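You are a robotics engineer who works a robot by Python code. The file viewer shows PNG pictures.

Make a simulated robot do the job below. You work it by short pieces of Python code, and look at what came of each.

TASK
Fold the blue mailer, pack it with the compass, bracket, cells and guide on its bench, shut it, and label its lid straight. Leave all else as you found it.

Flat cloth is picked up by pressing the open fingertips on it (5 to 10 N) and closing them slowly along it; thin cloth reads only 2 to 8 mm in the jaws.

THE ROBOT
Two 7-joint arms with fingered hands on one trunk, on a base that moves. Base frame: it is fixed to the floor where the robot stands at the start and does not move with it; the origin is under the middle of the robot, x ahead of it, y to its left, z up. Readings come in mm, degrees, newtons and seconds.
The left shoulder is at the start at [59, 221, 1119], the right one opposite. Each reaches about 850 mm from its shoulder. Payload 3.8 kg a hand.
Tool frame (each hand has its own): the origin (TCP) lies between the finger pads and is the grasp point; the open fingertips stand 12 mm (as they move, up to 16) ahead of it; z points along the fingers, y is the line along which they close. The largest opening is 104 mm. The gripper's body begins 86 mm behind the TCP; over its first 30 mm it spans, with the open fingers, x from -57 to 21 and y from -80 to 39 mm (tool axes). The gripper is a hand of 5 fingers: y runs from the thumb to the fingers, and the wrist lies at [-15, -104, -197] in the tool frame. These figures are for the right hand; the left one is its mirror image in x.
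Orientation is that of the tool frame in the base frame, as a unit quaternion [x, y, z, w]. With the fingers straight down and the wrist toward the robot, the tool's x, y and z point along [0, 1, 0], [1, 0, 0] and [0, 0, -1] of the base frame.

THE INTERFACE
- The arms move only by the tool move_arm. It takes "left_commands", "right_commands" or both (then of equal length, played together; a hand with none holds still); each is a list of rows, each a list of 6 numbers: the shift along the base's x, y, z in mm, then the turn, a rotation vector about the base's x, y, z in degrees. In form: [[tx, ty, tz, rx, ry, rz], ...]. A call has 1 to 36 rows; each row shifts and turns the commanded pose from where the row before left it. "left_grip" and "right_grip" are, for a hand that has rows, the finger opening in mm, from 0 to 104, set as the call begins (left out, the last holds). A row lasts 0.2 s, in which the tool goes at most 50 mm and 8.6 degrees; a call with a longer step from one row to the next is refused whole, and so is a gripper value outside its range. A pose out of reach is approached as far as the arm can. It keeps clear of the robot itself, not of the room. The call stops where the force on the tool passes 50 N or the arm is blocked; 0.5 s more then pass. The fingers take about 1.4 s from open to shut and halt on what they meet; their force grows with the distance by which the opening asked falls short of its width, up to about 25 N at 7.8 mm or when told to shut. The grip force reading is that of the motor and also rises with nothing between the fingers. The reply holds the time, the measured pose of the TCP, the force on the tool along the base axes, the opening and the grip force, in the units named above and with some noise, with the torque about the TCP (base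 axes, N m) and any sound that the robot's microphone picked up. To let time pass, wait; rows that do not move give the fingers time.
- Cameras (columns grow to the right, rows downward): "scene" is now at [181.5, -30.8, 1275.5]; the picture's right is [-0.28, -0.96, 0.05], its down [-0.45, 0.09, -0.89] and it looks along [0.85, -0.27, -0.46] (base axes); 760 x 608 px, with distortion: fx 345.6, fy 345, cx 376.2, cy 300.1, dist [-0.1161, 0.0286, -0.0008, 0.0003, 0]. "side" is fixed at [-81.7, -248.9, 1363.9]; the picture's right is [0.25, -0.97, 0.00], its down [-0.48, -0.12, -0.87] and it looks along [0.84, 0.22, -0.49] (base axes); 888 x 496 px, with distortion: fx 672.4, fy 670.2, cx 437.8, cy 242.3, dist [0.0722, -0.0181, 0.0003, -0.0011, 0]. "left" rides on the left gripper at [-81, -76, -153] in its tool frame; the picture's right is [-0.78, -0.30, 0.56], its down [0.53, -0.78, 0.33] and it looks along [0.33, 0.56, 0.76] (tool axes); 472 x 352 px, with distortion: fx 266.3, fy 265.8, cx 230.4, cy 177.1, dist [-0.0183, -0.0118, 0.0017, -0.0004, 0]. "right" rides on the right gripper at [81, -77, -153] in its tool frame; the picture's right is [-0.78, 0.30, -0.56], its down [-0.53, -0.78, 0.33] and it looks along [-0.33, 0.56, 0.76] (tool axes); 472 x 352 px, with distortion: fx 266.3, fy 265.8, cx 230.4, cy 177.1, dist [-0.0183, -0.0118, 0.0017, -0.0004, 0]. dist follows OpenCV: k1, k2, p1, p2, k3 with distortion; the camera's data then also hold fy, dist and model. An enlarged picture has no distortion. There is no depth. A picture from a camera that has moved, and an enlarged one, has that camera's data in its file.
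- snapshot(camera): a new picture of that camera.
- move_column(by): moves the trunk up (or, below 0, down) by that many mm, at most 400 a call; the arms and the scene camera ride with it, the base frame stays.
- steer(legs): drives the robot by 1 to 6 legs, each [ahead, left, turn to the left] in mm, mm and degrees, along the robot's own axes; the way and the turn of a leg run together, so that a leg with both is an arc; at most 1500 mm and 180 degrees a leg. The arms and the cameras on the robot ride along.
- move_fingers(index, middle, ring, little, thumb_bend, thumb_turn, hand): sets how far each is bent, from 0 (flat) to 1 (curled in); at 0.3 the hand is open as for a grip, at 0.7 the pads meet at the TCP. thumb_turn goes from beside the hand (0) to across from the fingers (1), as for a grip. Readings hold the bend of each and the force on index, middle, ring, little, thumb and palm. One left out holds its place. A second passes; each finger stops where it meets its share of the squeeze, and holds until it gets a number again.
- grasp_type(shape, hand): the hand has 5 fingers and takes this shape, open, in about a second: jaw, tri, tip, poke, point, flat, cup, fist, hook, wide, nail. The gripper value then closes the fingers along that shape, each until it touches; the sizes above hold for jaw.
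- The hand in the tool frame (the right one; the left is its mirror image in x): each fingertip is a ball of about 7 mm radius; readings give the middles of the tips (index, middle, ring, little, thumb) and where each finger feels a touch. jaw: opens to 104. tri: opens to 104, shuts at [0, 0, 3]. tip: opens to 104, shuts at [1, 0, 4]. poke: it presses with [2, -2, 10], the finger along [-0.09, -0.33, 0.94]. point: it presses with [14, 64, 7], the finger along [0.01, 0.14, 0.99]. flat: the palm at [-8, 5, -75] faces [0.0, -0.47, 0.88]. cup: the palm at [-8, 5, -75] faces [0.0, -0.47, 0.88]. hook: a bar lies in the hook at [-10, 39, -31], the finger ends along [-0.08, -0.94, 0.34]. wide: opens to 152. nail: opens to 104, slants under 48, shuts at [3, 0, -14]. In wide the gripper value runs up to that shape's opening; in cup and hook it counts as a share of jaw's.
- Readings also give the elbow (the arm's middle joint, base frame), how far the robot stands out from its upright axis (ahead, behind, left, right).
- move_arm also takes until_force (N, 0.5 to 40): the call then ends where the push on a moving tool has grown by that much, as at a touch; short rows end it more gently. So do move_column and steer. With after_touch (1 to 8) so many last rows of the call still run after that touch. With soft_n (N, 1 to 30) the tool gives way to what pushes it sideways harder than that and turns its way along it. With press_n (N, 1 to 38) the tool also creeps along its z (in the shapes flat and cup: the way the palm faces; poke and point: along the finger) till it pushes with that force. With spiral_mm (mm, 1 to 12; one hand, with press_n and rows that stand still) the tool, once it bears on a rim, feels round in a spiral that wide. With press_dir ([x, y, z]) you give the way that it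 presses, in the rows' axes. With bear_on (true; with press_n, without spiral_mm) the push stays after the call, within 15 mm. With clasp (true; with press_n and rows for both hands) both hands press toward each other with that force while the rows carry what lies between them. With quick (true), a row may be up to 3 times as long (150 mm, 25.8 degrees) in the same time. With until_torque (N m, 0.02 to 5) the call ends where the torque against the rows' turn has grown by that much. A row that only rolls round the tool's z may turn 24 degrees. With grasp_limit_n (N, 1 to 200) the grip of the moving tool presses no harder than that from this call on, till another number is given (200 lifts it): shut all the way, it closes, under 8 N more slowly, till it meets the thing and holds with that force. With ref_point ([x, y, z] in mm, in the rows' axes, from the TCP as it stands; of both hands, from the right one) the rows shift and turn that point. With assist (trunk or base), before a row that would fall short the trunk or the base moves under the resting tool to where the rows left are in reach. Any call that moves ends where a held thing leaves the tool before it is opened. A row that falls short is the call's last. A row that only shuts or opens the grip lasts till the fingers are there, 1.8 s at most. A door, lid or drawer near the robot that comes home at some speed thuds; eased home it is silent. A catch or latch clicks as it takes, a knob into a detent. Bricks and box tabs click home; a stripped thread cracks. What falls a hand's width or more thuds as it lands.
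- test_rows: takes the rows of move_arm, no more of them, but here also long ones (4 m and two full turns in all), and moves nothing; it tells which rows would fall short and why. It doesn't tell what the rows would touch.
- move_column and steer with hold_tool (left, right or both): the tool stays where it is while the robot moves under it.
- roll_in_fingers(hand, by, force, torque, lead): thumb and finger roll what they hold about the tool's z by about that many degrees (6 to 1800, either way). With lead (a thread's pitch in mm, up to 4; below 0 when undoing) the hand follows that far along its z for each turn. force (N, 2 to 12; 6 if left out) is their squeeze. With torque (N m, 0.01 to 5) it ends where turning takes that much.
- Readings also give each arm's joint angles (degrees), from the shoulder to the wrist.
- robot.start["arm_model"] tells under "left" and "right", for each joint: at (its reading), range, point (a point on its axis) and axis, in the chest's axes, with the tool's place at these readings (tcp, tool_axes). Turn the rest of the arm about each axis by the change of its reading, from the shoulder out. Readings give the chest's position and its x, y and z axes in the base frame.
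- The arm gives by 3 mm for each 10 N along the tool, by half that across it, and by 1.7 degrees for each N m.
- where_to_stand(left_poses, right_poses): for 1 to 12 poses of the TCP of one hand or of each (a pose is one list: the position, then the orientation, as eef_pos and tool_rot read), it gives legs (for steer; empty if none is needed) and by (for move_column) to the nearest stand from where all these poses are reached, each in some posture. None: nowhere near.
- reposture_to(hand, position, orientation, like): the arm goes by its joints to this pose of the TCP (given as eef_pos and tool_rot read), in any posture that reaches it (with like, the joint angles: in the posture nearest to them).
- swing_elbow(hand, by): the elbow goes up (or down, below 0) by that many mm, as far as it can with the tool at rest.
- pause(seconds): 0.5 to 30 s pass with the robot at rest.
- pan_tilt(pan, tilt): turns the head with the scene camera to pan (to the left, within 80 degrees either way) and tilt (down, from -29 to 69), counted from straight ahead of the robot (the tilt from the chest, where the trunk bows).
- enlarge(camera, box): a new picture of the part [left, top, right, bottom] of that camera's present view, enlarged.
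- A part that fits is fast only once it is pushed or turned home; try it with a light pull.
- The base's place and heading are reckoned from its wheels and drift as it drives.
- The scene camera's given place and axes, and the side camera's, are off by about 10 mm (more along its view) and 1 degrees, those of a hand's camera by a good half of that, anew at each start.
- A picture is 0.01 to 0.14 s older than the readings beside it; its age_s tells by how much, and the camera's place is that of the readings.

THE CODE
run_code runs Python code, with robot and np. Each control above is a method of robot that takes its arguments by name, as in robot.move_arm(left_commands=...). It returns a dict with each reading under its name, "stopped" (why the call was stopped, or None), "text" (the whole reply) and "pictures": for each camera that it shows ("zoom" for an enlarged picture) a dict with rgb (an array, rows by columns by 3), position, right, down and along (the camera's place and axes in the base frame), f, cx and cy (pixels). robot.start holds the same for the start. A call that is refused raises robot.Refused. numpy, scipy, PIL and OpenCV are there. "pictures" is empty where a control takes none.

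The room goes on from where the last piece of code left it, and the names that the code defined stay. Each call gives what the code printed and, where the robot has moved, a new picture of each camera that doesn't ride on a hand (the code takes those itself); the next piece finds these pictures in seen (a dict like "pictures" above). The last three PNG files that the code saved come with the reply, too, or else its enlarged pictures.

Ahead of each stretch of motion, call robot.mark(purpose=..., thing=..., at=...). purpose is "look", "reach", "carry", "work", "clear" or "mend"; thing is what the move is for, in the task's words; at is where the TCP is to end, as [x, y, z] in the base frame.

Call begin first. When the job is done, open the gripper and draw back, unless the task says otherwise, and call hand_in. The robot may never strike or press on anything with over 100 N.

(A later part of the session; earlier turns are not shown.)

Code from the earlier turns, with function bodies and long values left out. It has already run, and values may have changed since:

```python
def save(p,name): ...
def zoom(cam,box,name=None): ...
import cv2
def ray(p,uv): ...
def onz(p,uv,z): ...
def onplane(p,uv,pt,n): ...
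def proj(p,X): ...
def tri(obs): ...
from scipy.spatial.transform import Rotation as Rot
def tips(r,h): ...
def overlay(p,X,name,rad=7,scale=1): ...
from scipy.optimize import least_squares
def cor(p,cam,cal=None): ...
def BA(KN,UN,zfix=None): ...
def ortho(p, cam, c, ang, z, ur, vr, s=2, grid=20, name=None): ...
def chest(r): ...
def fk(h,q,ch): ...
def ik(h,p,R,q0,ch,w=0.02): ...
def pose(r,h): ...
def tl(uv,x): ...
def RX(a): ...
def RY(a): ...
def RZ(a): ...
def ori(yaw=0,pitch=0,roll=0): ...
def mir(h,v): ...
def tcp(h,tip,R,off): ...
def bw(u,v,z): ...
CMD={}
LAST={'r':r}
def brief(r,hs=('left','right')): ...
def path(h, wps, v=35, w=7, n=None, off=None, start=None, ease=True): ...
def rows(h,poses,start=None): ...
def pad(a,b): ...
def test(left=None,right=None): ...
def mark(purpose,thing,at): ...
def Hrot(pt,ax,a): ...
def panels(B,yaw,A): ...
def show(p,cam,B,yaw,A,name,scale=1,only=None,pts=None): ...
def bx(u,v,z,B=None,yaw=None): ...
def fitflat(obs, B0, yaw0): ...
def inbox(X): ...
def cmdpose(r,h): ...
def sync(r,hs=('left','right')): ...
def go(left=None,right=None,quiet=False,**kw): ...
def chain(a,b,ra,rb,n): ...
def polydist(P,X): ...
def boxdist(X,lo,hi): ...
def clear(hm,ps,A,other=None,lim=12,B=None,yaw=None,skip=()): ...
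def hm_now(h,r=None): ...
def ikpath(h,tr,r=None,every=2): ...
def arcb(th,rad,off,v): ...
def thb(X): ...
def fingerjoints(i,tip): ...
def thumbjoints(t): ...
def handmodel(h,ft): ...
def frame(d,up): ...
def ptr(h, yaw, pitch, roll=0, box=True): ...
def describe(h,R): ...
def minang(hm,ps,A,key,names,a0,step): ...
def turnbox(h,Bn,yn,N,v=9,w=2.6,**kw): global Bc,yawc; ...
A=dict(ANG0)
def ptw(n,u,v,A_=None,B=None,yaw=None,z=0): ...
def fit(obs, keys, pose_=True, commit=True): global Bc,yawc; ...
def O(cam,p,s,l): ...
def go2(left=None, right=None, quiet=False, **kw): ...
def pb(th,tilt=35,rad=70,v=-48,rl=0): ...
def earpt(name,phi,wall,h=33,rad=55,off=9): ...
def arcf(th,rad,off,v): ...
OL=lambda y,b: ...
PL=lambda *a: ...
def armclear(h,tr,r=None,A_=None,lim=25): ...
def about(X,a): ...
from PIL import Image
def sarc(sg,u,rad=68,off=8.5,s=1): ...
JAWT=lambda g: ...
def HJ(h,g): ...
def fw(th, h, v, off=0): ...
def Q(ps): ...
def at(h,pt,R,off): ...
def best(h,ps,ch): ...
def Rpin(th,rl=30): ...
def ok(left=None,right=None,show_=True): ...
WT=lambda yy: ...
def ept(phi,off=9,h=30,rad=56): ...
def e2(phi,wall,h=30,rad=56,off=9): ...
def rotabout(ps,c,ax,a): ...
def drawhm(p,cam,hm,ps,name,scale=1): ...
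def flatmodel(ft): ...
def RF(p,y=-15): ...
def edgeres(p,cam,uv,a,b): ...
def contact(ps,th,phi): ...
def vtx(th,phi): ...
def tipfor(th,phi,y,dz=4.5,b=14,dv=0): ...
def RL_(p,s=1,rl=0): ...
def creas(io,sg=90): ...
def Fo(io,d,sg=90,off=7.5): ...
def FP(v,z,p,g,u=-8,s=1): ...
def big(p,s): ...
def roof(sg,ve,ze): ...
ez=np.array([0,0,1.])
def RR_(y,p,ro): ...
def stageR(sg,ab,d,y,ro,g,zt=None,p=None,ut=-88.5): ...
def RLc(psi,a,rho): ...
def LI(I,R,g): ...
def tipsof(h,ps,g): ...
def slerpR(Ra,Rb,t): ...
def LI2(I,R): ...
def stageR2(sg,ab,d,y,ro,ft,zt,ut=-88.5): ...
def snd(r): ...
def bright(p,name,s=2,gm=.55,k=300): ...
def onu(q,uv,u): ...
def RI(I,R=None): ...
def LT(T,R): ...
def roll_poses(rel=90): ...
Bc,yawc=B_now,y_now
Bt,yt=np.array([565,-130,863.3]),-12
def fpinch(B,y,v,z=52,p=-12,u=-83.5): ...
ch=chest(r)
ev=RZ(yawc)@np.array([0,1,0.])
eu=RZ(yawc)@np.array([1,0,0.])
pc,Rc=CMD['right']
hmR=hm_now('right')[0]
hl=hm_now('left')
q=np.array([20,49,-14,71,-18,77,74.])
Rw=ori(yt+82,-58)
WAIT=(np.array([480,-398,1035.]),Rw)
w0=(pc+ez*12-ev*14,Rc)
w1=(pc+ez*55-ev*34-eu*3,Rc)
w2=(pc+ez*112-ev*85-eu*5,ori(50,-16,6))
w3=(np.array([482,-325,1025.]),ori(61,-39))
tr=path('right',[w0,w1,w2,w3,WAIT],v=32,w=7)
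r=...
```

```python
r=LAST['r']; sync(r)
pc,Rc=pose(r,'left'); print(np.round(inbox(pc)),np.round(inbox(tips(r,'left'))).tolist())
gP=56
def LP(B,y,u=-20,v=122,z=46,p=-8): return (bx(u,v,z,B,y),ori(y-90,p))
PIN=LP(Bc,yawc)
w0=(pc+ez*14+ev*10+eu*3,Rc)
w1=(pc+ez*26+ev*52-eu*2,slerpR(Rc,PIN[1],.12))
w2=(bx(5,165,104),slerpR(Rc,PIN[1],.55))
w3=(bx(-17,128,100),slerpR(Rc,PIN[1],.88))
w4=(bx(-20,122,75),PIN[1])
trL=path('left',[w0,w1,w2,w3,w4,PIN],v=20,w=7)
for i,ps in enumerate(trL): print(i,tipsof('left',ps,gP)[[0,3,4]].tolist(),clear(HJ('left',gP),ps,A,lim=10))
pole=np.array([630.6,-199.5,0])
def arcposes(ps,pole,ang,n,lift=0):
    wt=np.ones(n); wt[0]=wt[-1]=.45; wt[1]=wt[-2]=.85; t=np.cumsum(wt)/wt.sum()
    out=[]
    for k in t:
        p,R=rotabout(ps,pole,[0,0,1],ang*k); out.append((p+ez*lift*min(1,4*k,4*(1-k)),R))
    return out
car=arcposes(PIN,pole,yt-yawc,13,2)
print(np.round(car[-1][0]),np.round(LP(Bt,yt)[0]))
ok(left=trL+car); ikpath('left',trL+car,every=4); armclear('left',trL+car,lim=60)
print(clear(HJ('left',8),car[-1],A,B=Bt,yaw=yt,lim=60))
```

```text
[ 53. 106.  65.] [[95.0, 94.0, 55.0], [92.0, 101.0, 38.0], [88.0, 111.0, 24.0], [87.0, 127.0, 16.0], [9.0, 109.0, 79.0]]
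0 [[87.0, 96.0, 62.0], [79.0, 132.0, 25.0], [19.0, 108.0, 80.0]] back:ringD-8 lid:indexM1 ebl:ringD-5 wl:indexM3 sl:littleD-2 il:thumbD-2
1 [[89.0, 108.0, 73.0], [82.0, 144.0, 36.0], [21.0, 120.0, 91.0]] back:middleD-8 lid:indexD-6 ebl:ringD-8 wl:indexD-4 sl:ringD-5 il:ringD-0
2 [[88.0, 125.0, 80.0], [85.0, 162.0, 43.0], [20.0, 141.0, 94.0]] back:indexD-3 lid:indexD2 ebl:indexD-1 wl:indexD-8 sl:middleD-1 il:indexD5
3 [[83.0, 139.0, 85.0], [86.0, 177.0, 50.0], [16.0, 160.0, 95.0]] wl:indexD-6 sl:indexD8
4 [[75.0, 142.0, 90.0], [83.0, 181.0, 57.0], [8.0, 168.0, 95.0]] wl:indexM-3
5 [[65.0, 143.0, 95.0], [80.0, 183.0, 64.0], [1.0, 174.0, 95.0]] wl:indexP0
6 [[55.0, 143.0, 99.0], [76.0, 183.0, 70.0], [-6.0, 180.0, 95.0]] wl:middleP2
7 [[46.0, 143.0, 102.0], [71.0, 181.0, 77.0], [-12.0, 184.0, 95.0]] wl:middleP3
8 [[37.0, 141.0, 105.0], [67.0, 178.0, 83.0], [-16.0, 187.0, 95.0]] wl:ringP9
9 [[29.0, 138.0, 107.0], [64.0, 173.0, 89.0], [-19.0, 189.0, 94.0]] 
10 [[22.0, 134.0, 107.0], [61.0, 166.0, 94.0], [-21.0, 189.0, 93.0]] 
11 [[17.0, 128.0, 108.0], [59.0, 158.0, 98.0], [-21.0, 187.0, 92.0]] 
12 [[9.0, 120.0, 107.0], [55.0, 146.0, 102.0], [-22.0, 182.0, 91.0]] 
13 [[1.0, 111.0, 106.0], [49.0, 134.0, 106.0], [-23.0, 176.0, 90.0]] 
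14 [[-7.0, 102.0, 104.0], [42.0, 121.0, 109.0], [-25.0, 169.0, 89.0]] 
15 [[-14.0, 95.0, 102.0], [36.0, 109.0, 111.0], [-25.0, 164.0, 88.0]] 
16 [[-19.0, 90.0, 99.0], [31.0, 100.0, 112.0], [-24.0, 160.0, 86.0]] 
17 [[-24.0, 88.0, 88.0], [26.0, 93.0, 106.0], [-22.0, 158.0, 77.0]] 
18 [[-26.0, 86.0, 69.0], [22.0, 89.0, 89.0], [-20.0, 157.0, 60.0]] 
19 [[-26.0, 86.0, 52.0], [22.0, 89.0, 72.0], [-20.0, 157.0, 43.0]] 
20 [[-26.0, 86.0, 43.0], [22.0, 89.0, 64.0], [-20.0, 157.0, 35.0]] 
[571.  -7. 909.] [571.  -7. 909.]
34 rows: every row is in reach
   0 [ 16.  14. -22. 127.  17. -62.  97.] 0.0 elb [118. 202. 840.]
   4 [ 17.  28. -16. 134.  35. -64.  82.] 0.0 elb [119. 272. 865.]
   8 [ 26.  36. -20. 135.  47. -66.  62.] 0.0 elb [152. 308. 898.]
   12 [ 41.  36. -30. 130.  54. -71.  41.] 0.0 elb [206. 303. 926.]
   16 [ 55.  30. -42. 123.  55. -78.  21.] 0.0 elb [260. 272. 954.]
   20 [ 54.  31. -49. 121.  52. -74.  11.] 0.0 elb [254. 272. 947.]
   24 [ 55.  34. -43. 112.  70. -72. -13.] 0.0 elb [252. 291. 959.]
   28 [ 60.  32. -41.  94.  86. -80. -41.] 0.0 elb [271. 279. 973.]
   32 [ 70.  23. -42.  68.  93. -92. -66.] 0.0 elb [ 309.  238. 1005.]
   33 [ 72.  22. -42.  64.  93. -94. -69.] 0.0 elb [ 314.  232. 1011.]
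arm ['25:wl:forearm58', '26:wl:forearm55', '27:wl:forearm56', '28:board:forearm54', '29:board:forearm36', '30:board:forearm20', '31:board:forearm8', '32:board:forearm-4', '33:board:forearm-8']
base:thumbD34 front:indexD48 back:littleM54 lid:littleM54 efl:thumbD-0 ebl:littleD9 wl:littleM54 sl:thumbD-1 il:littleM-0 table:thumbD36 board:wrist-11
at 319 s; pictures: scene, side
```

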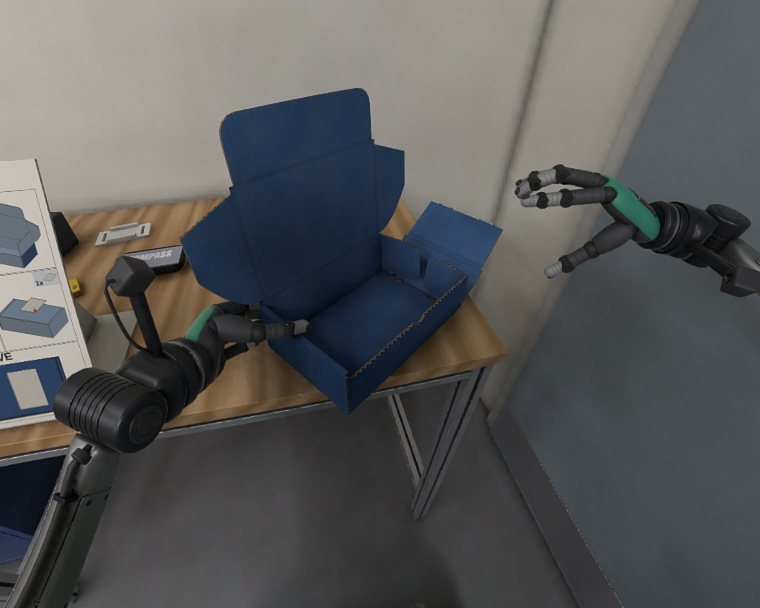

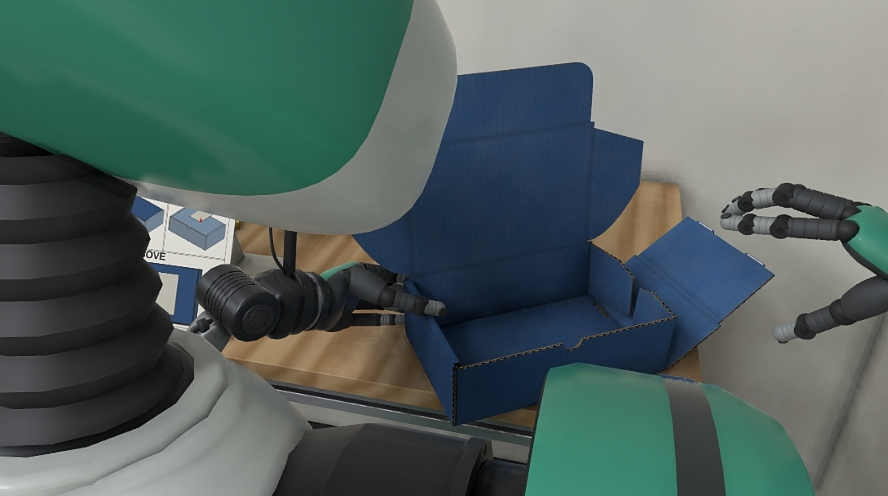

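```python
Bt,yt=np.array([560,-163,863.3]),-11
def findpole(B0,y0,B1,y1):
    M=RZ(y1-y0)[:2,:2]; return np.r_[np.linalg.solve(np.eye(2)-M,B1[:2]-M@B0[:2]),0]
pole=findpole(Bc,yawc,Bt,yt); print(pole,inbox(pole))
gP=76
PIN=LP(Bc,yawc,p=-2)
w0=(pc+ez*12+ev*14+eu*4,Rc)
w1=(pc+ez*12+ev*58+eu*2,slerpR(Rc,PIN[1],.06))
w1b=(bx(22,180,84),slerpR(Rc,PIN[1],.3))
w2=(bx(-4,168,102),slerpR(Rc,PIN[1],.58))
w3=(bx(-18,130,99),slerpR(Rc,PIN[1],.9))
w4=(bx(-20,122,75),PIN[1])
trL=path('left',[w0,w1,w1b,w2,w3,w4,PIN],v=21,w=7.5)
for i,ps in enumerate(trL): print(i,tipsof('left',ps,gP)[[0,3,4]].tolist(),clear(HJ('left',gP),ps,A,lim=10))
car=arcposes(PIN,pole,yt-yawc,12,2)
ok(left=trL+car); ikpath('left',trL+car,every=6); armclear('left',trL+car,lim=60)
print(clear(HJ('left',8),car[-1],A,B=Bt,yaw=yt,lim=70))
for t in (0,.25,.5,.75,1):
    p,_=rotabout((Bc,np.eye(3)),pole,[0,0,1],(yt-yawc)*t); y=yawc+(yt-yawc)*t
    print(t,[np.round(bx(u,v,0,p,y))[:2].tolist() for u,v in((-79,125),(-79,-125),(79,-125))],clear(hm_now('right')[0],pose(r,'right'),A,B=p,yaw=y,lim=40))
```

```text
[ 590.4 -210.6    0. ] [  38.9  -41.  -863.3]
0 [[97.0, 97.0, 59.0], [88.0, 134.0, 22.0], [10.0, 112.0, 83.0]] back:ringD-1 lid:indexM8 ebl:ringD2 wl:indexM9 sl:thumbD2 il:thumbD0
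1 [[100.0, 111.0, 66.0], [91.0, 149.0, 29.0], [13.0, 126.0, 90.0]] back:ringD2 lid:indexD7 ebl:ringD2 wl:indexD8 sl:ringD4 il:thumbD7
2 [[101.0, 131.0, 66.0], [95.0, 169.0, 30.0], [14.0, 148.0, 89.0]] back:indexD8 ebl:indexD8
3 [[96.0, 147.0, 68.0], [93.0, 187.0, 33.0], [9.0, 169.0, 86.0]] 
4 [[83.0, 151.0, 72.0], [87.0, 191.0, 38.0], [-3.0, 180.0, 84.0]] 
5 [[73.0, 152.0, 76.0], [83.0, 193.0, 45.0], [-11.0, 188.0, 83.0]] 
6 [[63.0, 152.0, 81.0], [80.0, 193.0, 52.0], [-17.0, 195.0, 82.0]] 
7 [[55.0, 150.0, 85.0], [77.0, 190.0, 59.0], [-22.0, 200.0, 82.0]] 
8 [[45.0, 146.0, 91.0], [73.0, 185.0, 69.0], [-26.0, 203.0, 84.0]] wl:middleP9
9 [[36.0, 141.0, 97.0], [69.0, 178.0, 79.0], [-30.0, 204.0, 88.0]] 
10 [[26.0, 135.0, 103.0], [63.0, 170.0, 89.0], [-33.0, 204.0, 91.0]] 
11 [[17.0, 128.0, 105.0], [59.0, 160.0, 96.0], [-34.0, 202.0, 92.0]] 
12 [[10.0, 120.0, 105.0], [54.0, 148.0, 101.0], [-33.0, 199.0, 91.0]] ebl:ringD10 sl:ringD10
13 [[2.0, 110.0, 104.0], [49.0, 135.0, 104.0], [-32.0, 194.0, 90.0]] 
14 [[-5.0, 101.0, 103.0], [44.0, 121.0, 108.0], [-31.0, 187.0, 90.0]] 
15 [[-11.0, 92.0, 101.0], [38.0, 107.0, 110.0], [-28.0, 181.0, 90.0]] 
16 [[-17.0, 85.0, 98.0], [33.0, 95.0, 112.0], [-26.0, 175.0, 89.0]] 
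17 [[-23.0, 80.0, 88.0], [27.0, 85.0, 106.0], [-22.0, 171.0, 83.0]] 
18 [[-26.0, 77.0, 68.0], [23.0, 78.0, 89.0], [-20.0, 168.0, 65.0]] 
19 [[-26.0, 77.0, 50.0], [23.0, 78.0, 72.0], [-20.0, 168.0, 48.0]] 
20 [[-26.0, 77.0, 41.0], [23.0, 78.0, 62.0], [-20.0, 168.0, 39.0]] 
33 rows: every row is in reach
   0 [ 16.  14. -22. 127.  17. -62.  96.] 0.0 elb [117. 203. 840.]
   6 [ 16.  34. -16. 136.  41. -63.  74.] 0.0 elb [113. 300. 880.]
   12 [ 43.  36. -30. 130.  56. -76.  43.] 0.0 elb [211. 302. 929.]
   18 [ 61.  27. -49. 117.  56. -84.  13.] 0.0 elb [281. 253. 967.]
   24 [ 60.  30. -46. 108.  69. -79. -11.] 0.0 elb [273. 269. 968.]
   30 [ 70.  22. -45.  77.  86. -89. -53.] 0.0 elb [308. 233. 999.]
   32 [ 73.  19. -45.  68.  87. -92. -62.] 0.0 elb [ 320.  215. 1012.]
arm ['24:wl:forearm50', '25:wl:forearm39', '26:wl:forearm33', '27:wl:forearm32', '28:wl:forearm36', '29:wl:forearm44 board:forearm60', '30:wl:forearm51 board:forearm49', '31:wl:forearm55 board:forearm41', '32:wl:forearm59 board:forearm37']
base:middleD34 front:indexD48 back:littleM54 lid:littleM54 efl:thumbD0 ebl:littleD11 wl:littleM55 sl:thumbD-1 il:indexD-0 table:middleD37 board:wrist43
0 [[400.0, -139.0], [540.0, -346.0], [671.0, -258.0]] 
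0.25 [[417.0, -103.0], [514.0, -334.0], [660.0, -273.0]] 
0.5 [[442.0, -72.0], [492.0, -317.0], [646.0, -285.0]] 
0.75 [[472.0, -45.0], [473.0, -295.0], [631.0, -294.0]] ir:thumbD17
1 [[506.0, -25.0], [459.0, -271.0], [614.0, -301.0]] ir:thumbD26
at 321 s; pictures: scene, side
```

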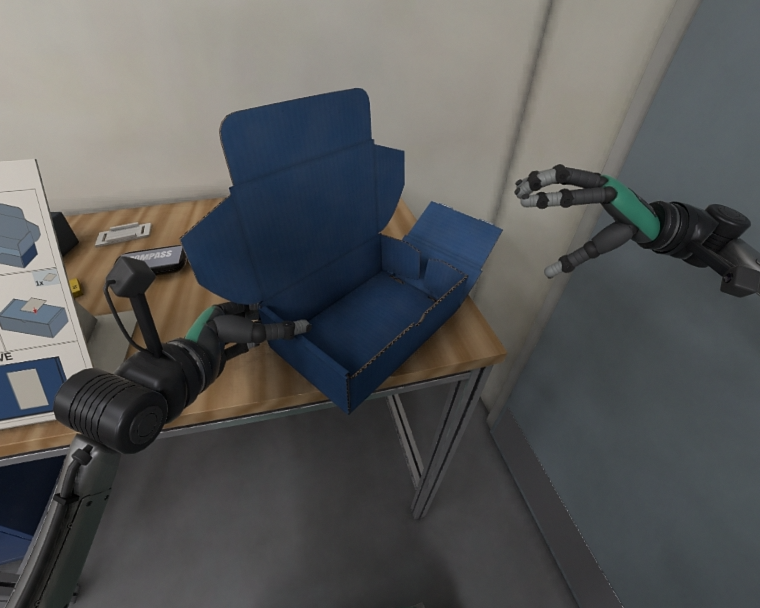

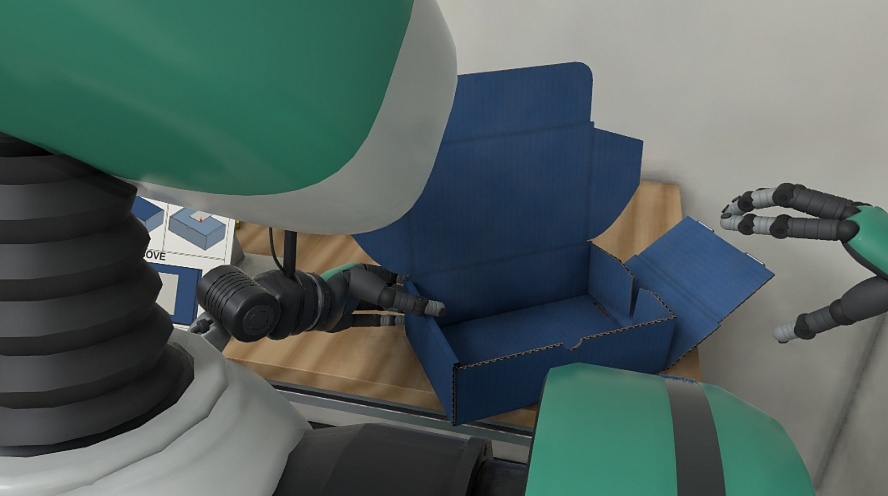

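```python
sync(r,('left',))
trL=path('left',[w0,w1,w1b,w2,w3,w4,PIN],v=21,w=7.5)
if ok(left=trL):
    mark('reach','mailer left wall',PIN[0])
    r=go2(left=trL,left_grip=gP); snd(r)
    print(np.round(inbox(tips(r,'left'))).tolist(), np.round(inbox(pose(r,'left')[0]),1))
z2=zoom('side',[340,180,800,460],'b.png')
pl=robot.snapshot(camera='left')['pictures']['left']; show(pl,'left',Bc,yawc,A,'c.png',2.5,only=['sl','il','front','base'],pts=tips(r,'left'))
```

```text
21 rows: every row is in reach
left off by [-0.9  1.7 -5.9]
t 328.3 stopped: None
  left [449.3, -107.0, 903.4] F [1.2, 0.1, -0.7] M [0.01, 0.0, 0.02] gap 74.3 gf 0.0 ff [0.1, 0.0, 0.1, 0.0, 0.0, 0.0] elb [271. 261. 958.]
  right [480.5, -397.8, 1034.6] F [0.2, 0.5, 0.4] M [0.01, 0.03, 0.0] gap 96.5 gf 0.1 ff [0.0, 0.1, 0.1, 0.0, 0.0, 0.0] elb [  87. -576. 1025.]
  extra {"left joints allow a turn about the tool's z of": [190.0, -150.0], 'heard': 'thud'}
SOUND: ['heard: thud']
[[-26.0, 79.0, 38.0], [-8.0, 78.0, 38.0], [9.0, 78.0, 42.0], [22.0, 79.0, 54.0], [-19.0, 170.0, 35.0]] [-19.8 123.9  40.1]
at 330 s; pictures: scene, side, b.png, c.png
```

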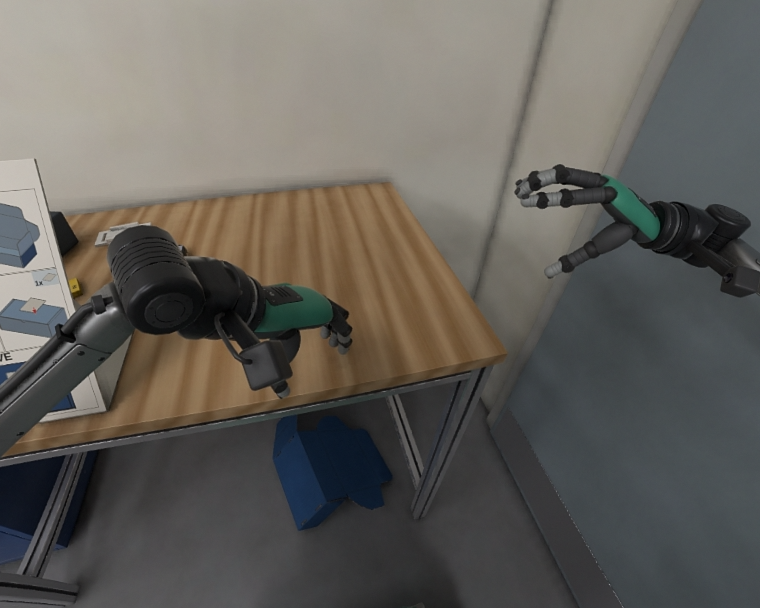

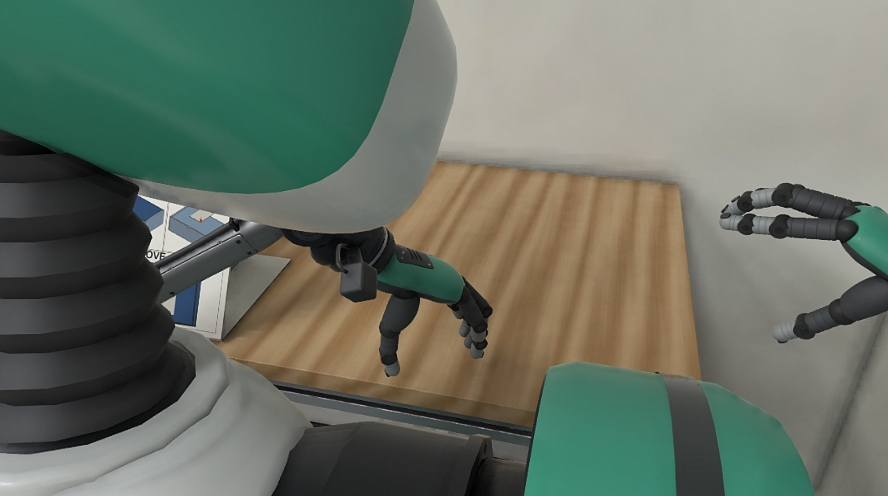

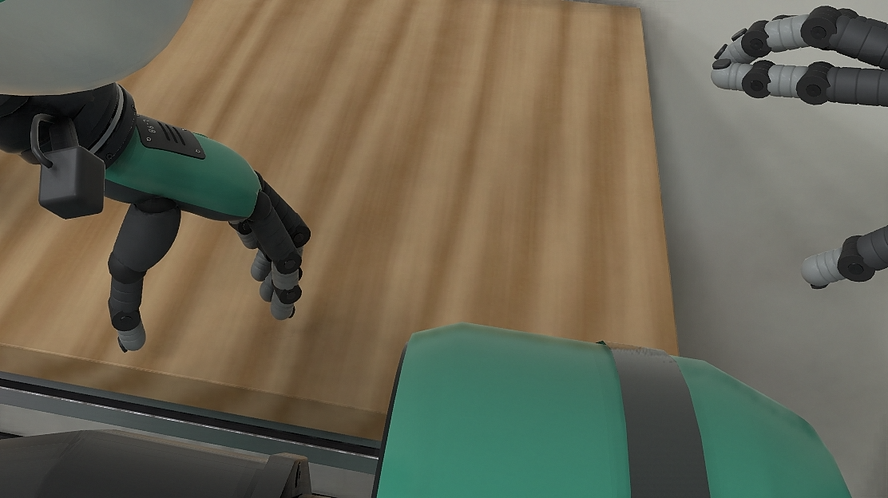

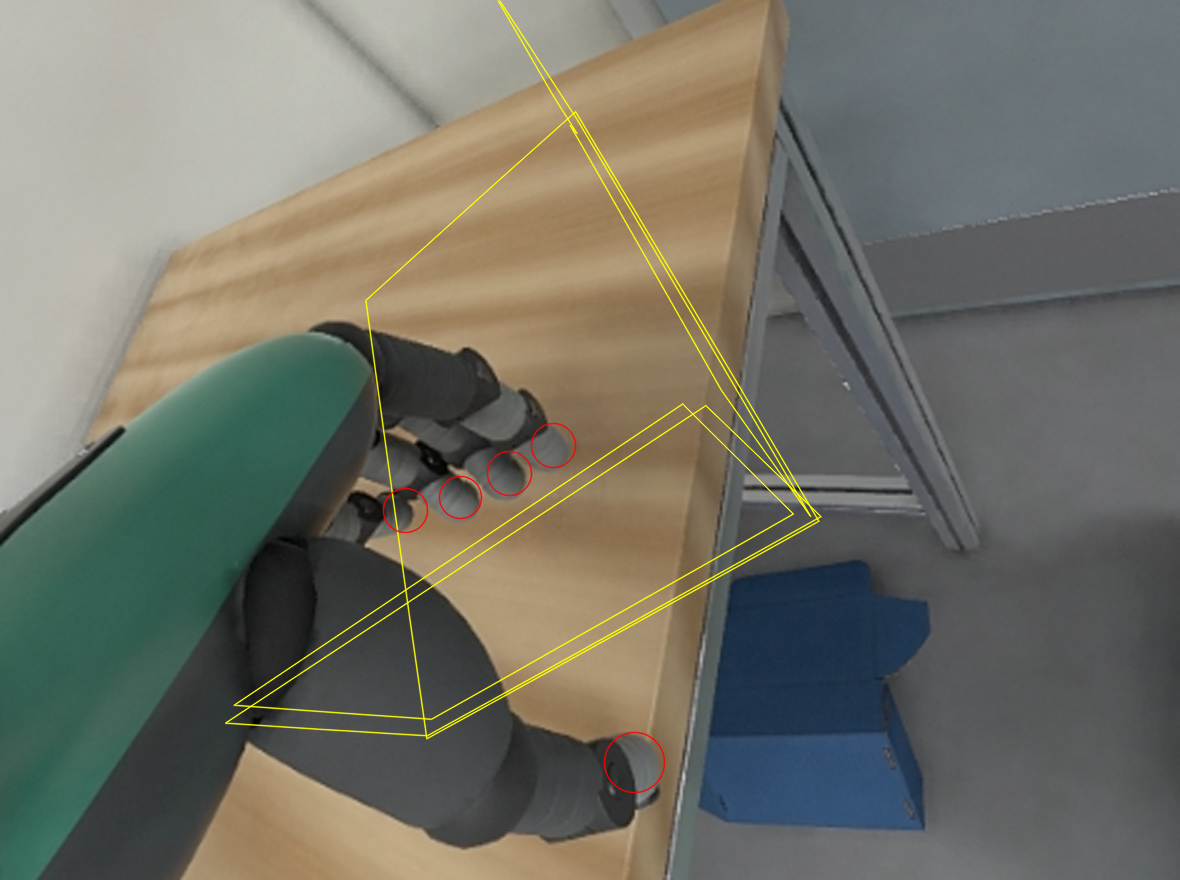

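```python
print(r['text'][-700:])
za=zoom('scene',[250,400,420,545]); bright(za,'a.png',1.3,.6,290)
zb=zoom('left',[265,205,395,345]); bright(zb,'b.png',2,.6,290)
print(robot.start.keys())
for z in (250,150,100,70,40):
    w=robot.where_to_stand(right_poses=[[350,-450,z]+list(Rot.from_matrix(ori(0,0)).as_quat())])
    w2=robot.where_to_stand(right_poses=[[350,-450,z]+list(Rot.from_matrix(ori(0,28)).as_quat())])
    print(z,w['text'][:200],'|',w2['text'][:200])
```

```text
.1
right_shape: jaw
right_bend: [0.31, 0.3, 0.3, 0.31, 0.35, 0.97]
right_finger forces: [0.0, 0.1, 0.1, 0.0, 0.0, 0.0]
right_fingertips: [[6.3, 56.9, 3.2], [-10.8, 59.9, 4.2], [-27.9, 58.7, -0.2], [-42.9, 56.0, -18.1], [-0.4, -58.5, 1.4]]
right_joint angles: [10.7, 70.8, 5.3, 90.3, 163.7, -70.9, -85.6]
right_elbow: [87.0, -576.1, 1024.9]
left joints allow a turn about the tool's z of: [190.0, -150.0]
trunk travel left (down, up): [-201.0, 255.0]
robot x, y, heading: [-0.1, -80.7, 0.3]
stands out: [533.0, 316.0, 410.0, 583.0]
chest position: [19.8, -78.9, 1127.8]
chest axes: [[0.9853, 0.0014, -0.1709], [-0.0014, 1.0, 0.0001], [0.1709, 0.0002, 0.9853]]
head pan, tilt: [-13.9, 32.9]
heard: thud
dict_keys(['stopped', 'text', 'clock', 'left_eef_pos', 'left_tool_rot', 'left_ft_force', 'left_moment', 'left_finger_gap', 'left_grasp_force', 'left_shape', 'left_bend', 'left_finger forces', 'left_fingertips', 'left_joint angles', 'left_elbow', 'right_eef_pos', 'right_tool_rot', 'right_ft_force', 'right_moment', 'right_finger_gap', 'right_grasp_force', 'right_shape', 'right_bend', 'right_finger forces', 'right_fingertips', 'right_joint angles', 'right_elbow', 'trunk travel left (down, up)', 'robot x, y, heading', 'stands out', 'chest position', 'chest axes', 'head pan, tilt', 'pictures', 'arm_model'])
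250 legs: []
by: -200.0 | legs: []
by: -200.0
150 legs: [[75.0, -150.0, 0.0]]
by: -200.0 | legs: [[150.0, -75.0, 0.0]]
by: -200.0
100 legs: [[75.0, -75.0, 0.0]]
by: -200.0 | legs: [[150.0, -75.0, 0.0]]
by: -200.0
70 legs: None
by: None | legs: [[150.0, -75.0, 0.0]]
by: -200.0
40 legs: None
by: None | legs: None
by: None
at 338 s; pictures: scene, side, a.png, b.png
```

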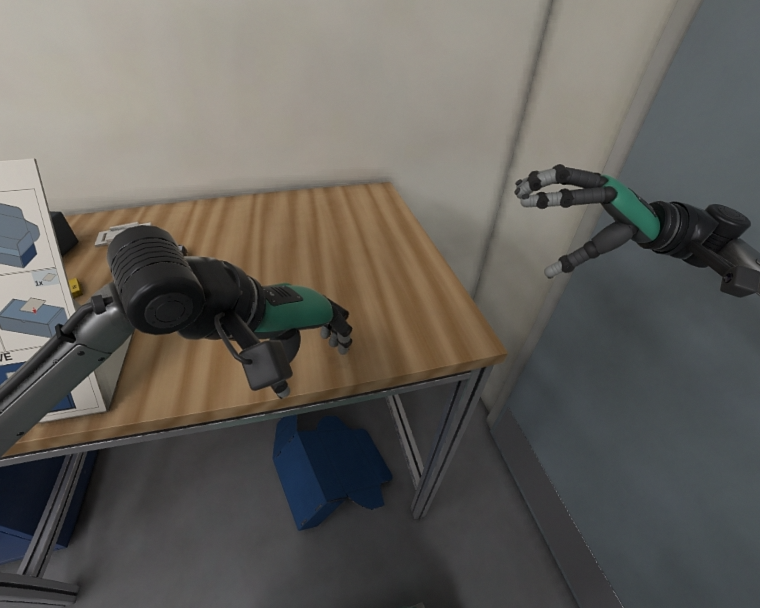

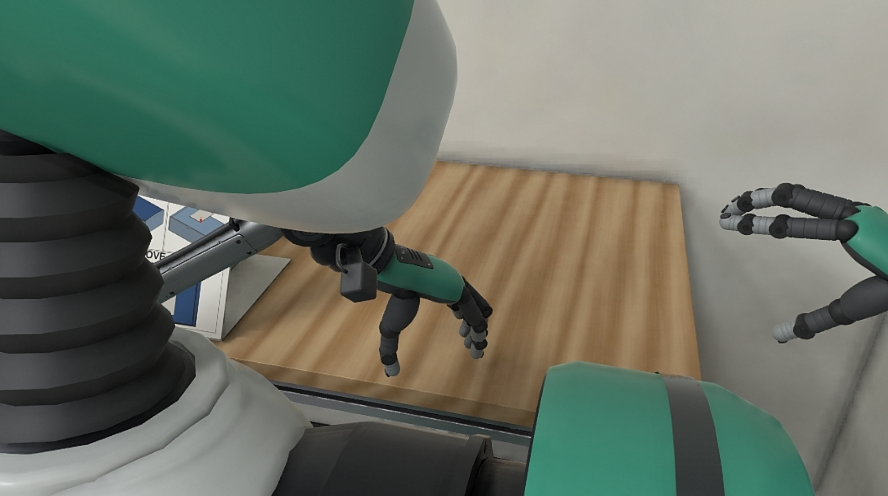

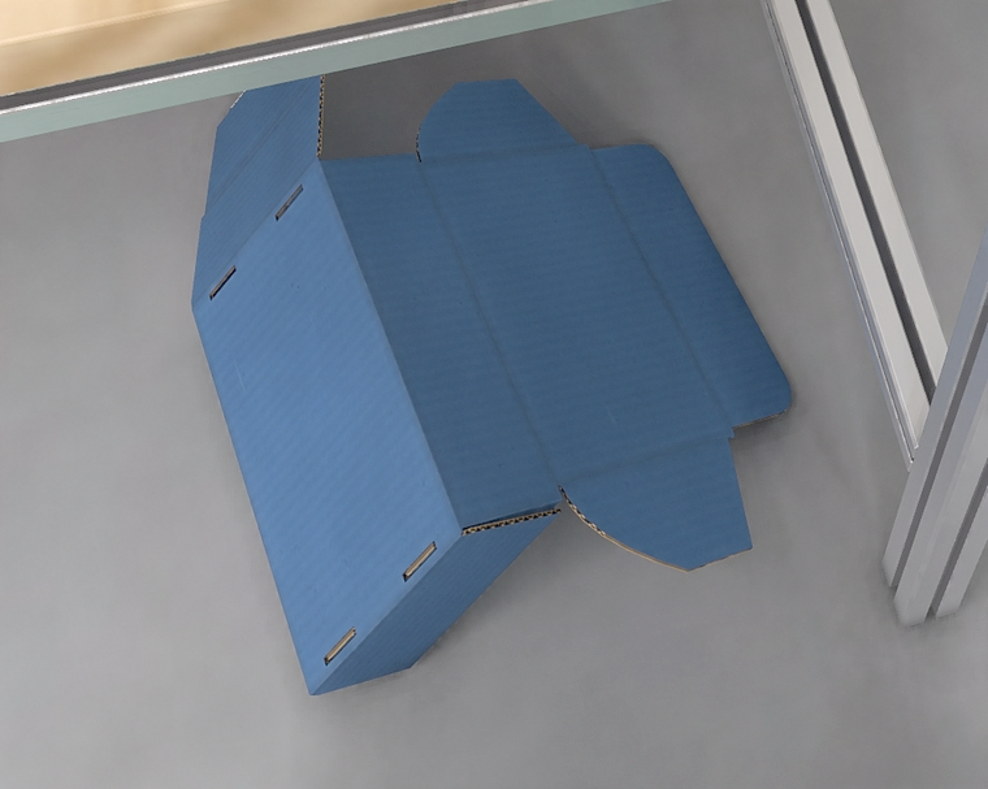

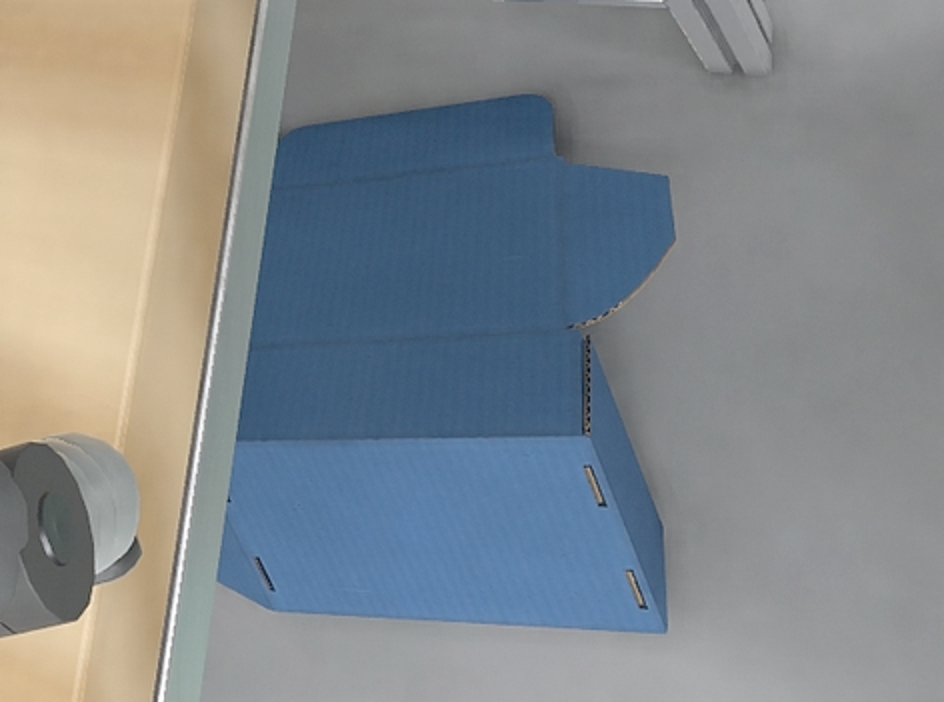

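```python
def panelsT(W,A_):
    return {n:(P@W[:3,:3].T+W[:3,3],W@T) for n,(P,T) in panels([0,0,0],0,A_).items()}
def mkW(x):
    W=np.eye(4); W[:3,:3]=Rot.from_rotvec(x[3:6]).as_matrix(); W[:3,3]=x[:3]; return W
def fit6(obs,W0,keys,A0,extra=None):
    x0=np.r_[W0[:3,3],Rot.from_matrix(W0[:3,:3]).as_rotvec(),[A0[k] for k in keys]]
    def f(x):
        a={**A0,**dict(zip(keys,x[6:]))}; PN=panelsT(mkW(x),a); res=[]
        for c,p,uv,n,u,v in obs:
            q=cor(p,c); X=(PN[n][1]@[u,v,-1.5,1])[:3]; vv=ray(q,uv)[0]; d=X-q['position']; w=d-(d@vv)*vv
            res+=[w@q['right'],w@q['down']]
        return np.r_[res,(x[6:]-x0[6:])*0.01,extra(PN) if extra else []]
    s=least_squares(f,x0); a={**A0,**dict(zip(keys,s.x[6:]))}
    print('res',np.round(s.fun[:2*len(obs)],1)); print({k:round(a[k],1) for k in keys})
    return mkW(s.x),a
def showT(p,cam,W,A_,name,scale=1,pts=None,gm=.65):
    q=cor(p,cam); im=cv2.resize(p['rgb'],None,fx=scale,fy=scale,interpolation=cv2.INTER_CUBIC); im=np.clip((im/255.)**gm*270,0,255).astype('u1')
    for n,(P,T) in panelsT(W,A_).items():
        PP=np.concatenate([np.linspace(P[i],P[(i+1)%len(P)],6) for i in range(len(P))])
        if np.min((PP-q['position'])@q['along'])<15: continue
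        uv=(proj(q,PP)+.5)*scale-.5
        if np.abs(uv).max()<8000: cv2.polylines(im,[np.round(uv*8).astype('i4')],True,(255,255,0),1,cv2.LINE_AA,3)
    if pts is not None:
        for x in np.array(pts).reshape(-1,3):
            u=proj(q,x)*scale; d=(x-q['position'])@q['along']
            if d>10 and np.abs(u).max()<5000: cv2.circle(im,(int(u[0]),int(u[1])),max(1,int(7*q['f']/d*scale)),(255,0,0),1,cv2.LINE_AA)
    Image.fromarray(im).save(name)
obsF=O('scene',za,1.3,[(312,693,'base',-79,126),(463,535,'base',79,126),(320,160,'base',79,-125),(193,305,'base',-79,-125),(411,668,'sl',-80,203),(560,511,'sl',80,203),(733,436,'lid',309.5,114.5),(592,147,'lid',309.5,-114.5),(689,571,'wl',222,182),(751,547,'wl',280,182),(460,81,'wr',222,-182),(516,79,'wr',280,-182),(219,126,'ir',-74,-284)])
obsF+=O('left',zb,2,[(590,436,'base',79,126),(667,632,'base',-79,126),(272,610,'base',-79,-125),(663,525,'sl',-80,203),(590,335,'sl',80,203),(560,158,'lid',309.5,114.5),(676,238,'wl',222,182),(668,176,'wl',280,182)])
W0=np.eye(4); eU=np.array([0,-.75,.66]); eV=np.array([-1,0,0.]); W0[:3,:3]=np.c_[eU,eV,np.cross(eU,eV)]; W0[:3,:3]=Rot.from_matrix(W0[:3,:3]).as_matrix(); W0[:3,3]=[520,-50,110]
WF,AFl=fit6(obsF,W0,['back','lid','wl','wr','sr'],dict(A),extra=lambda PN:[0.5*(PN['front'][0][1,2]-2),0.5*(PN['front'][0][5,2]-2)])
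print(np.round(WF,2))
for n,(P,T) in panelsT(WF,AFl).items():
    if n in('base','front','sl','lid','tuck','wl','wr','ir'): print(n,np.round(P).tolist())
showT(za,'scene',WF,AFl,'a.png',1.3); showT(zb,'left',WF,AFl,'b.png',2)
q=cor(za,'scene'); print('leg foot',onz(q,(925/1.3,620/1.3),0))
```

```text
res [-1.2  0.3 -0.   0.4  0.4 -0.9  1.   1.6 -1.4 -1.7 -0.4  0.5  0.4  0.3 -3.1 -1.2 -0.2 -0.1  0.4  1.3 -0.9 -0.1  1.3  0.4 -0.   0.1  0.4 -0.9 -0.6
 -0.4  2.4 -1.1 -2.   0.1 -0.7  0.2  1.  -1.3 -0.5 -0.3  0.3 -0.1]
{'back': np.float64(77.9), 'lid': np.float64(8.3), 'wl': np.float64(2.1), 'wr': np.float64(6.5), 'sr': np.float64(24.2)}
[[  0.1  -1.    0.2 627. ]
 [ -0.7  -0.2  -0.7  -2.1]
 [  0.8  -0.   -0.7 115.9]
 [  0.    0.    0.    1. ]]
base [[737.0, 79.0, 58.0], [761.0, -23.0, 176.0], [517.0, -83.0, 174.0], [493.0, 19.0, 56.0]]
front [[734.0, 78.0, 60.0], [747.0, 27.0, 4.0], [639.0, 0.0, 3.0], [626.0, 4.0, 10.0], [617.0, -5.0, 3.0], [509.0, -32.0, 2.0], [496.0, 20.0, 58.0]]
lid [[766.0, -89.0, 138.0], [795.0, -207.0, 43.0], [573.0, -261.0, 42.0], [544.0, -143.0, 136.0]]
tuck [[791.0, -208.0, 43.0], [801.0, -246.0, 12.0], [798.0, -258.0, 4.0], [785.0, -266.0, -0.0], [610.0, -309.0, -1.0], [596.0, -308.0, 3.0], [587.0, -299.0, 11.0], [577.0, -260.0, 42.0]]
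wl [[544.0, -145.0, 135.0], [528.0, -153.0, 131.0], [513.0, -166.0, 123.0], [499.0, -186.0, 109.0], [491.0, -209.0, 93.0], [502.0, -253.0, 58.0], [572.0, -256.0, 46.0]]
sl [[494.0, 21.0, 56.0], [508.0, -35.0, 5.0], [533.0, -138.0, 125.0], [519.0, -82.0, 176.0]]
wr [[766.0, -91.0, 136.0], [784.0, -89.0, 132.0], [803.0, -94.0, 122.0], [825.0, -104.0, 108.0], [843.0, -119.0, 91.0], [854.0, -163.0, 56.0], [794.0, -202.0, 47.0]]
ir [[817.0, 70.0, 37.0], [889.0, 63.0, 19.0], [912.0, -33.0, 130.0], [841.0, -28.0, 151.0]]
leg foot [ 452.4 -359.1    0. ]
at 338 s; pictures: a.png, b.png
```

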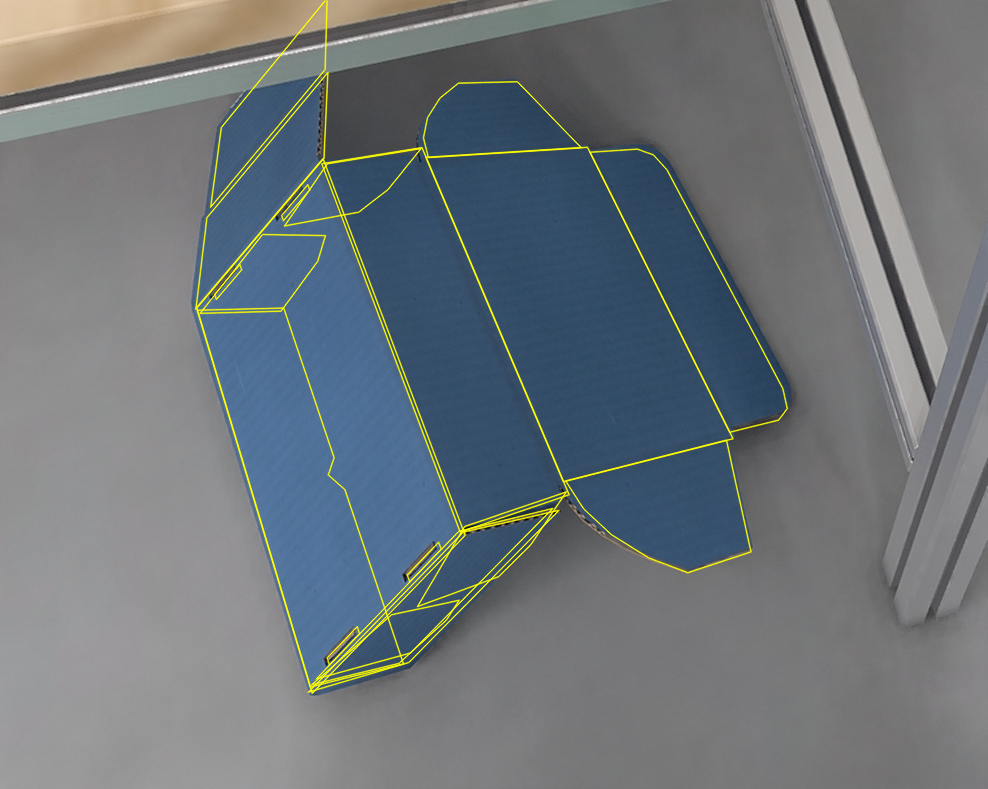

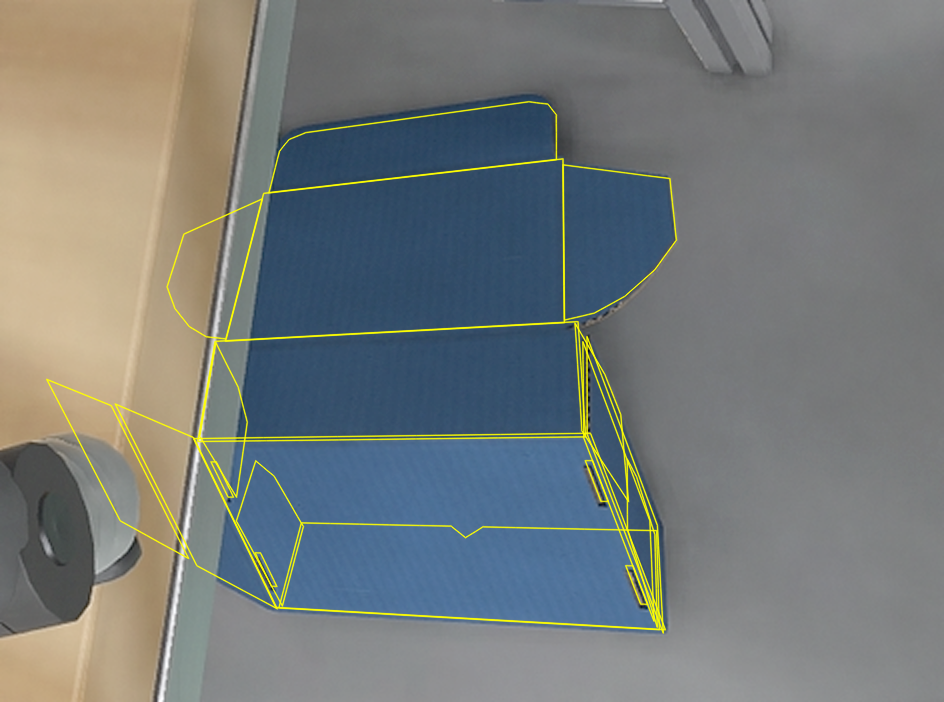

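```python
def clearT(hm,ps,W,A_,lim=12,skip=(),floor=True):
    S,N=hm; X=ps[0]+S[:,:3]@ps[1].T; out=[]
    for n,(P,T) in panelsT(W,A_).items():
        if n.startswith('slot') or n in skip: continue
        out.append((n,polydist(P-1.5*T[:3,2],X)-S[:,3]-1.5))
    out+=[('floor',X[:,2]-S[:,3]),('table',boxdist(X,[440,-384,780],[1060,702,860.5])-S[:,3])]
    return ' '.join(f'{n}:{N[d.argmin()]}{d.min():.0f}' for n,d in out if d.min()<lim)
def wingpose(W,A_,uw,vw,phi,tilt,name='wl'):
    T=panelsT(W,A_)[name][1]; p=(T@[uw,vw,-1.5,1])[:3]; e1,e2,nin=T[:3,0],T[:3,1],T[:3,2]
    a=np.cos(np.radians(phi))*e1-np.sin(np.radians(phi))*e2; y=nin; t=np.radians(tilt)
    z2=a*np.cos(t)+y*np.sin(t); y2=y*np.cos(t)-a*np.sin(t); R=np.c_[np.cross(y2,z2),y2,z2]
    return (p-R@[0,0,5],R)
for h in ('left','right'):
  for uw,vw,phi,tilt in [(205,145,35,0),(205,145,35,15),(205,145,35,28),(210,152,20,20),(200,140,50,20),(230,150,60,20)]:
    ps=wingpose(WF,AFl,uw,vw,phi,tilt); wr=ps[0]+ps[1]@mir(h,[-15,-104,-197])
    pre=(ps[0]-ps[1][:,2]*40,ps[1])
    print(h,(uw,vw,phi,tilt),np.round(ps[0]),'wr',np.round(wr),'| open:',clearT(HJ(h,50),ps,WF,AFl,10),'| pre:',clearT(HJ(h,50),pre,WF,AFl,10),'| shut:',clearT(HJ(h,2),ps,WF,AFl,8))
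def asif(ps,stand):
    # pose as the robot would see it if it stood at stand, expressed about its present place
    x,y,hd=LAST['r']['robot x, y, heading']; M=RZ(hd-stand[2]); return (np.array([x,y,0])+M@(ps[0]-[stand[0],stand[1],0]),M@ps[1])
ps=wingpose(WF,AFl,205,145,35,20)
for stand in [(60,0,-90),(100,0,-90),(140,0,-90),(100,60,-90),(100,-60,-90),(100,-30,-65),(60,-30,-65),(20,-30,-65)]:
    p2=asif(ps,stand); w=robot.where_to_stand(left_poses=[[float(a) for a in np.r_[p2[0],Rot.from_matrix(p2[1]).as_quat()]]])
    print(stand,np.round(p2[0]-[0,-80.7,0]),w['text'].replace('\n',' '))
```

```text
left (205, 145, 35, 0) [ 520. -186.  109.] wr [ 379. -159.  280.] | open:  | pre:  | shut: wl:indexD-1
left (205, 145, 35, 15) [ 520. -187.  110.] wr [ 409. -205.  302.] | open:  | pre:  | shut: wl:indexD-1
left (205, 145, 35, 28) [ 521. -188.  110.] wr [ 440. -245.  310.] | open:  | pre:  | shut: wl:ringD-3
left (210, 152, 20, 20) [ 515. -192.  107.] wr [ 443. -202.  318.] | open:  | pre:  | shut: wl:indexD-1
left (200, 140, 50, 20) [ 524. -183.  113.] wr [ 404. -245.  290.] | open:  | pre:  | shut: wl:littleD-4
left (230, 150, 60, 20) [ 519. -209.   93.] wr [ 391. -291.  257.] | open:  | pre:  | shut: wl:ringD-2
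right (205, 145, 35, 0) [ 520. -186.  109.] wr [ 400. -140.  292.] | open: ebl:littleD-9 sl:littleD-9 il:littleD-3 | pre: ebl:littleD8 sl:littleD8 | shut: back:littleD5 lid:littleD4 ebl:littleD-7 wl:indexD-1 sl:littleD-8 il:littleD-1
right (205, 145, 35, 15) [ 520. -187.  110.] wr [ 430. -187.  314.] | open: ebl:littleD-7 sl:littleD-8 il:littleD-3 | pre:  | shut: back:littleD-2 lid:littleD1 ebl:littleD-5 wl:littleD-3 sl:littleD-0 il:littleD5
right (205, 145, 35, 28) [ 521. -188.  110.] wr [ 461. -227.  322.] | open: back:littleM6 ebl:littleD-6 sl:littleD-7 il:littleD-1 | pre:  | shut: back:littleD-5 lid:littleD-1 ebl:littleD-4 wl:littleD-8 sl:ringM6
right (210, 152, 20, 20) [ 515. -192.  107.] wr [ 469. -188.  325.] | open: back:littleP1 ebl:littleM-8 wl:littleM9 sl:littleM-10 il:littleD-4 | pre: back:littleD5 ebl:littleD2 sl:littleD0 il:littleD8 | shut: back:littleM-6 lid:littleD-2 ebl:littleM-6 wl:littleM-8 sl:littleM3 il:littleM8
right (200, 140, 50, 20) [ 524. -183.  113.] wr [ 418. -223.  305.] | open: ebl:littleD-0 sl:littleD-1 il:littleD5 | pre:  | shut: back:littleD-2 lid:littleD6 ebl:littleD-4 wl:ringD-2 sl:littleD2
right (230, 150, 60, 20) [ 519. -209.   93.] wr [ 401. -268.  273.] | open:  | pre:  | shut: wl:littleD-5
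(60, 0, -90) [185. 461. 110.] legs: [[0.0, 75.0, 0.0]] by: -200.0
(100, 0, -90) [185. 421. 110.] legs: [[0.0, 75.0, 0.0]] by: -200.0
(140, 0, -90) [185. 381. 110.] legs: [] by: -200.0
(100, 60, -90) [245. 422. 110.] legs: [[75.0, 0.0, 0.0]] by: -200.0
(100, -60, -90) [125. 421. 110.] legs: [] by: -200.0
(100, -30, -65) [318. 316. 110.] legs: [[75.0, -75.0, 0.0]] by: -200.0
(60, -30, -65) [335. 353. 110.] legs: [[75.0, 0.0, 0.0]] by: -200.0
(20, -30, -65) [352. 389. 110.] legs: [[150.0, 0.0, 0.0]] by: -200.0
at 342 s; pictures: scene, side
```

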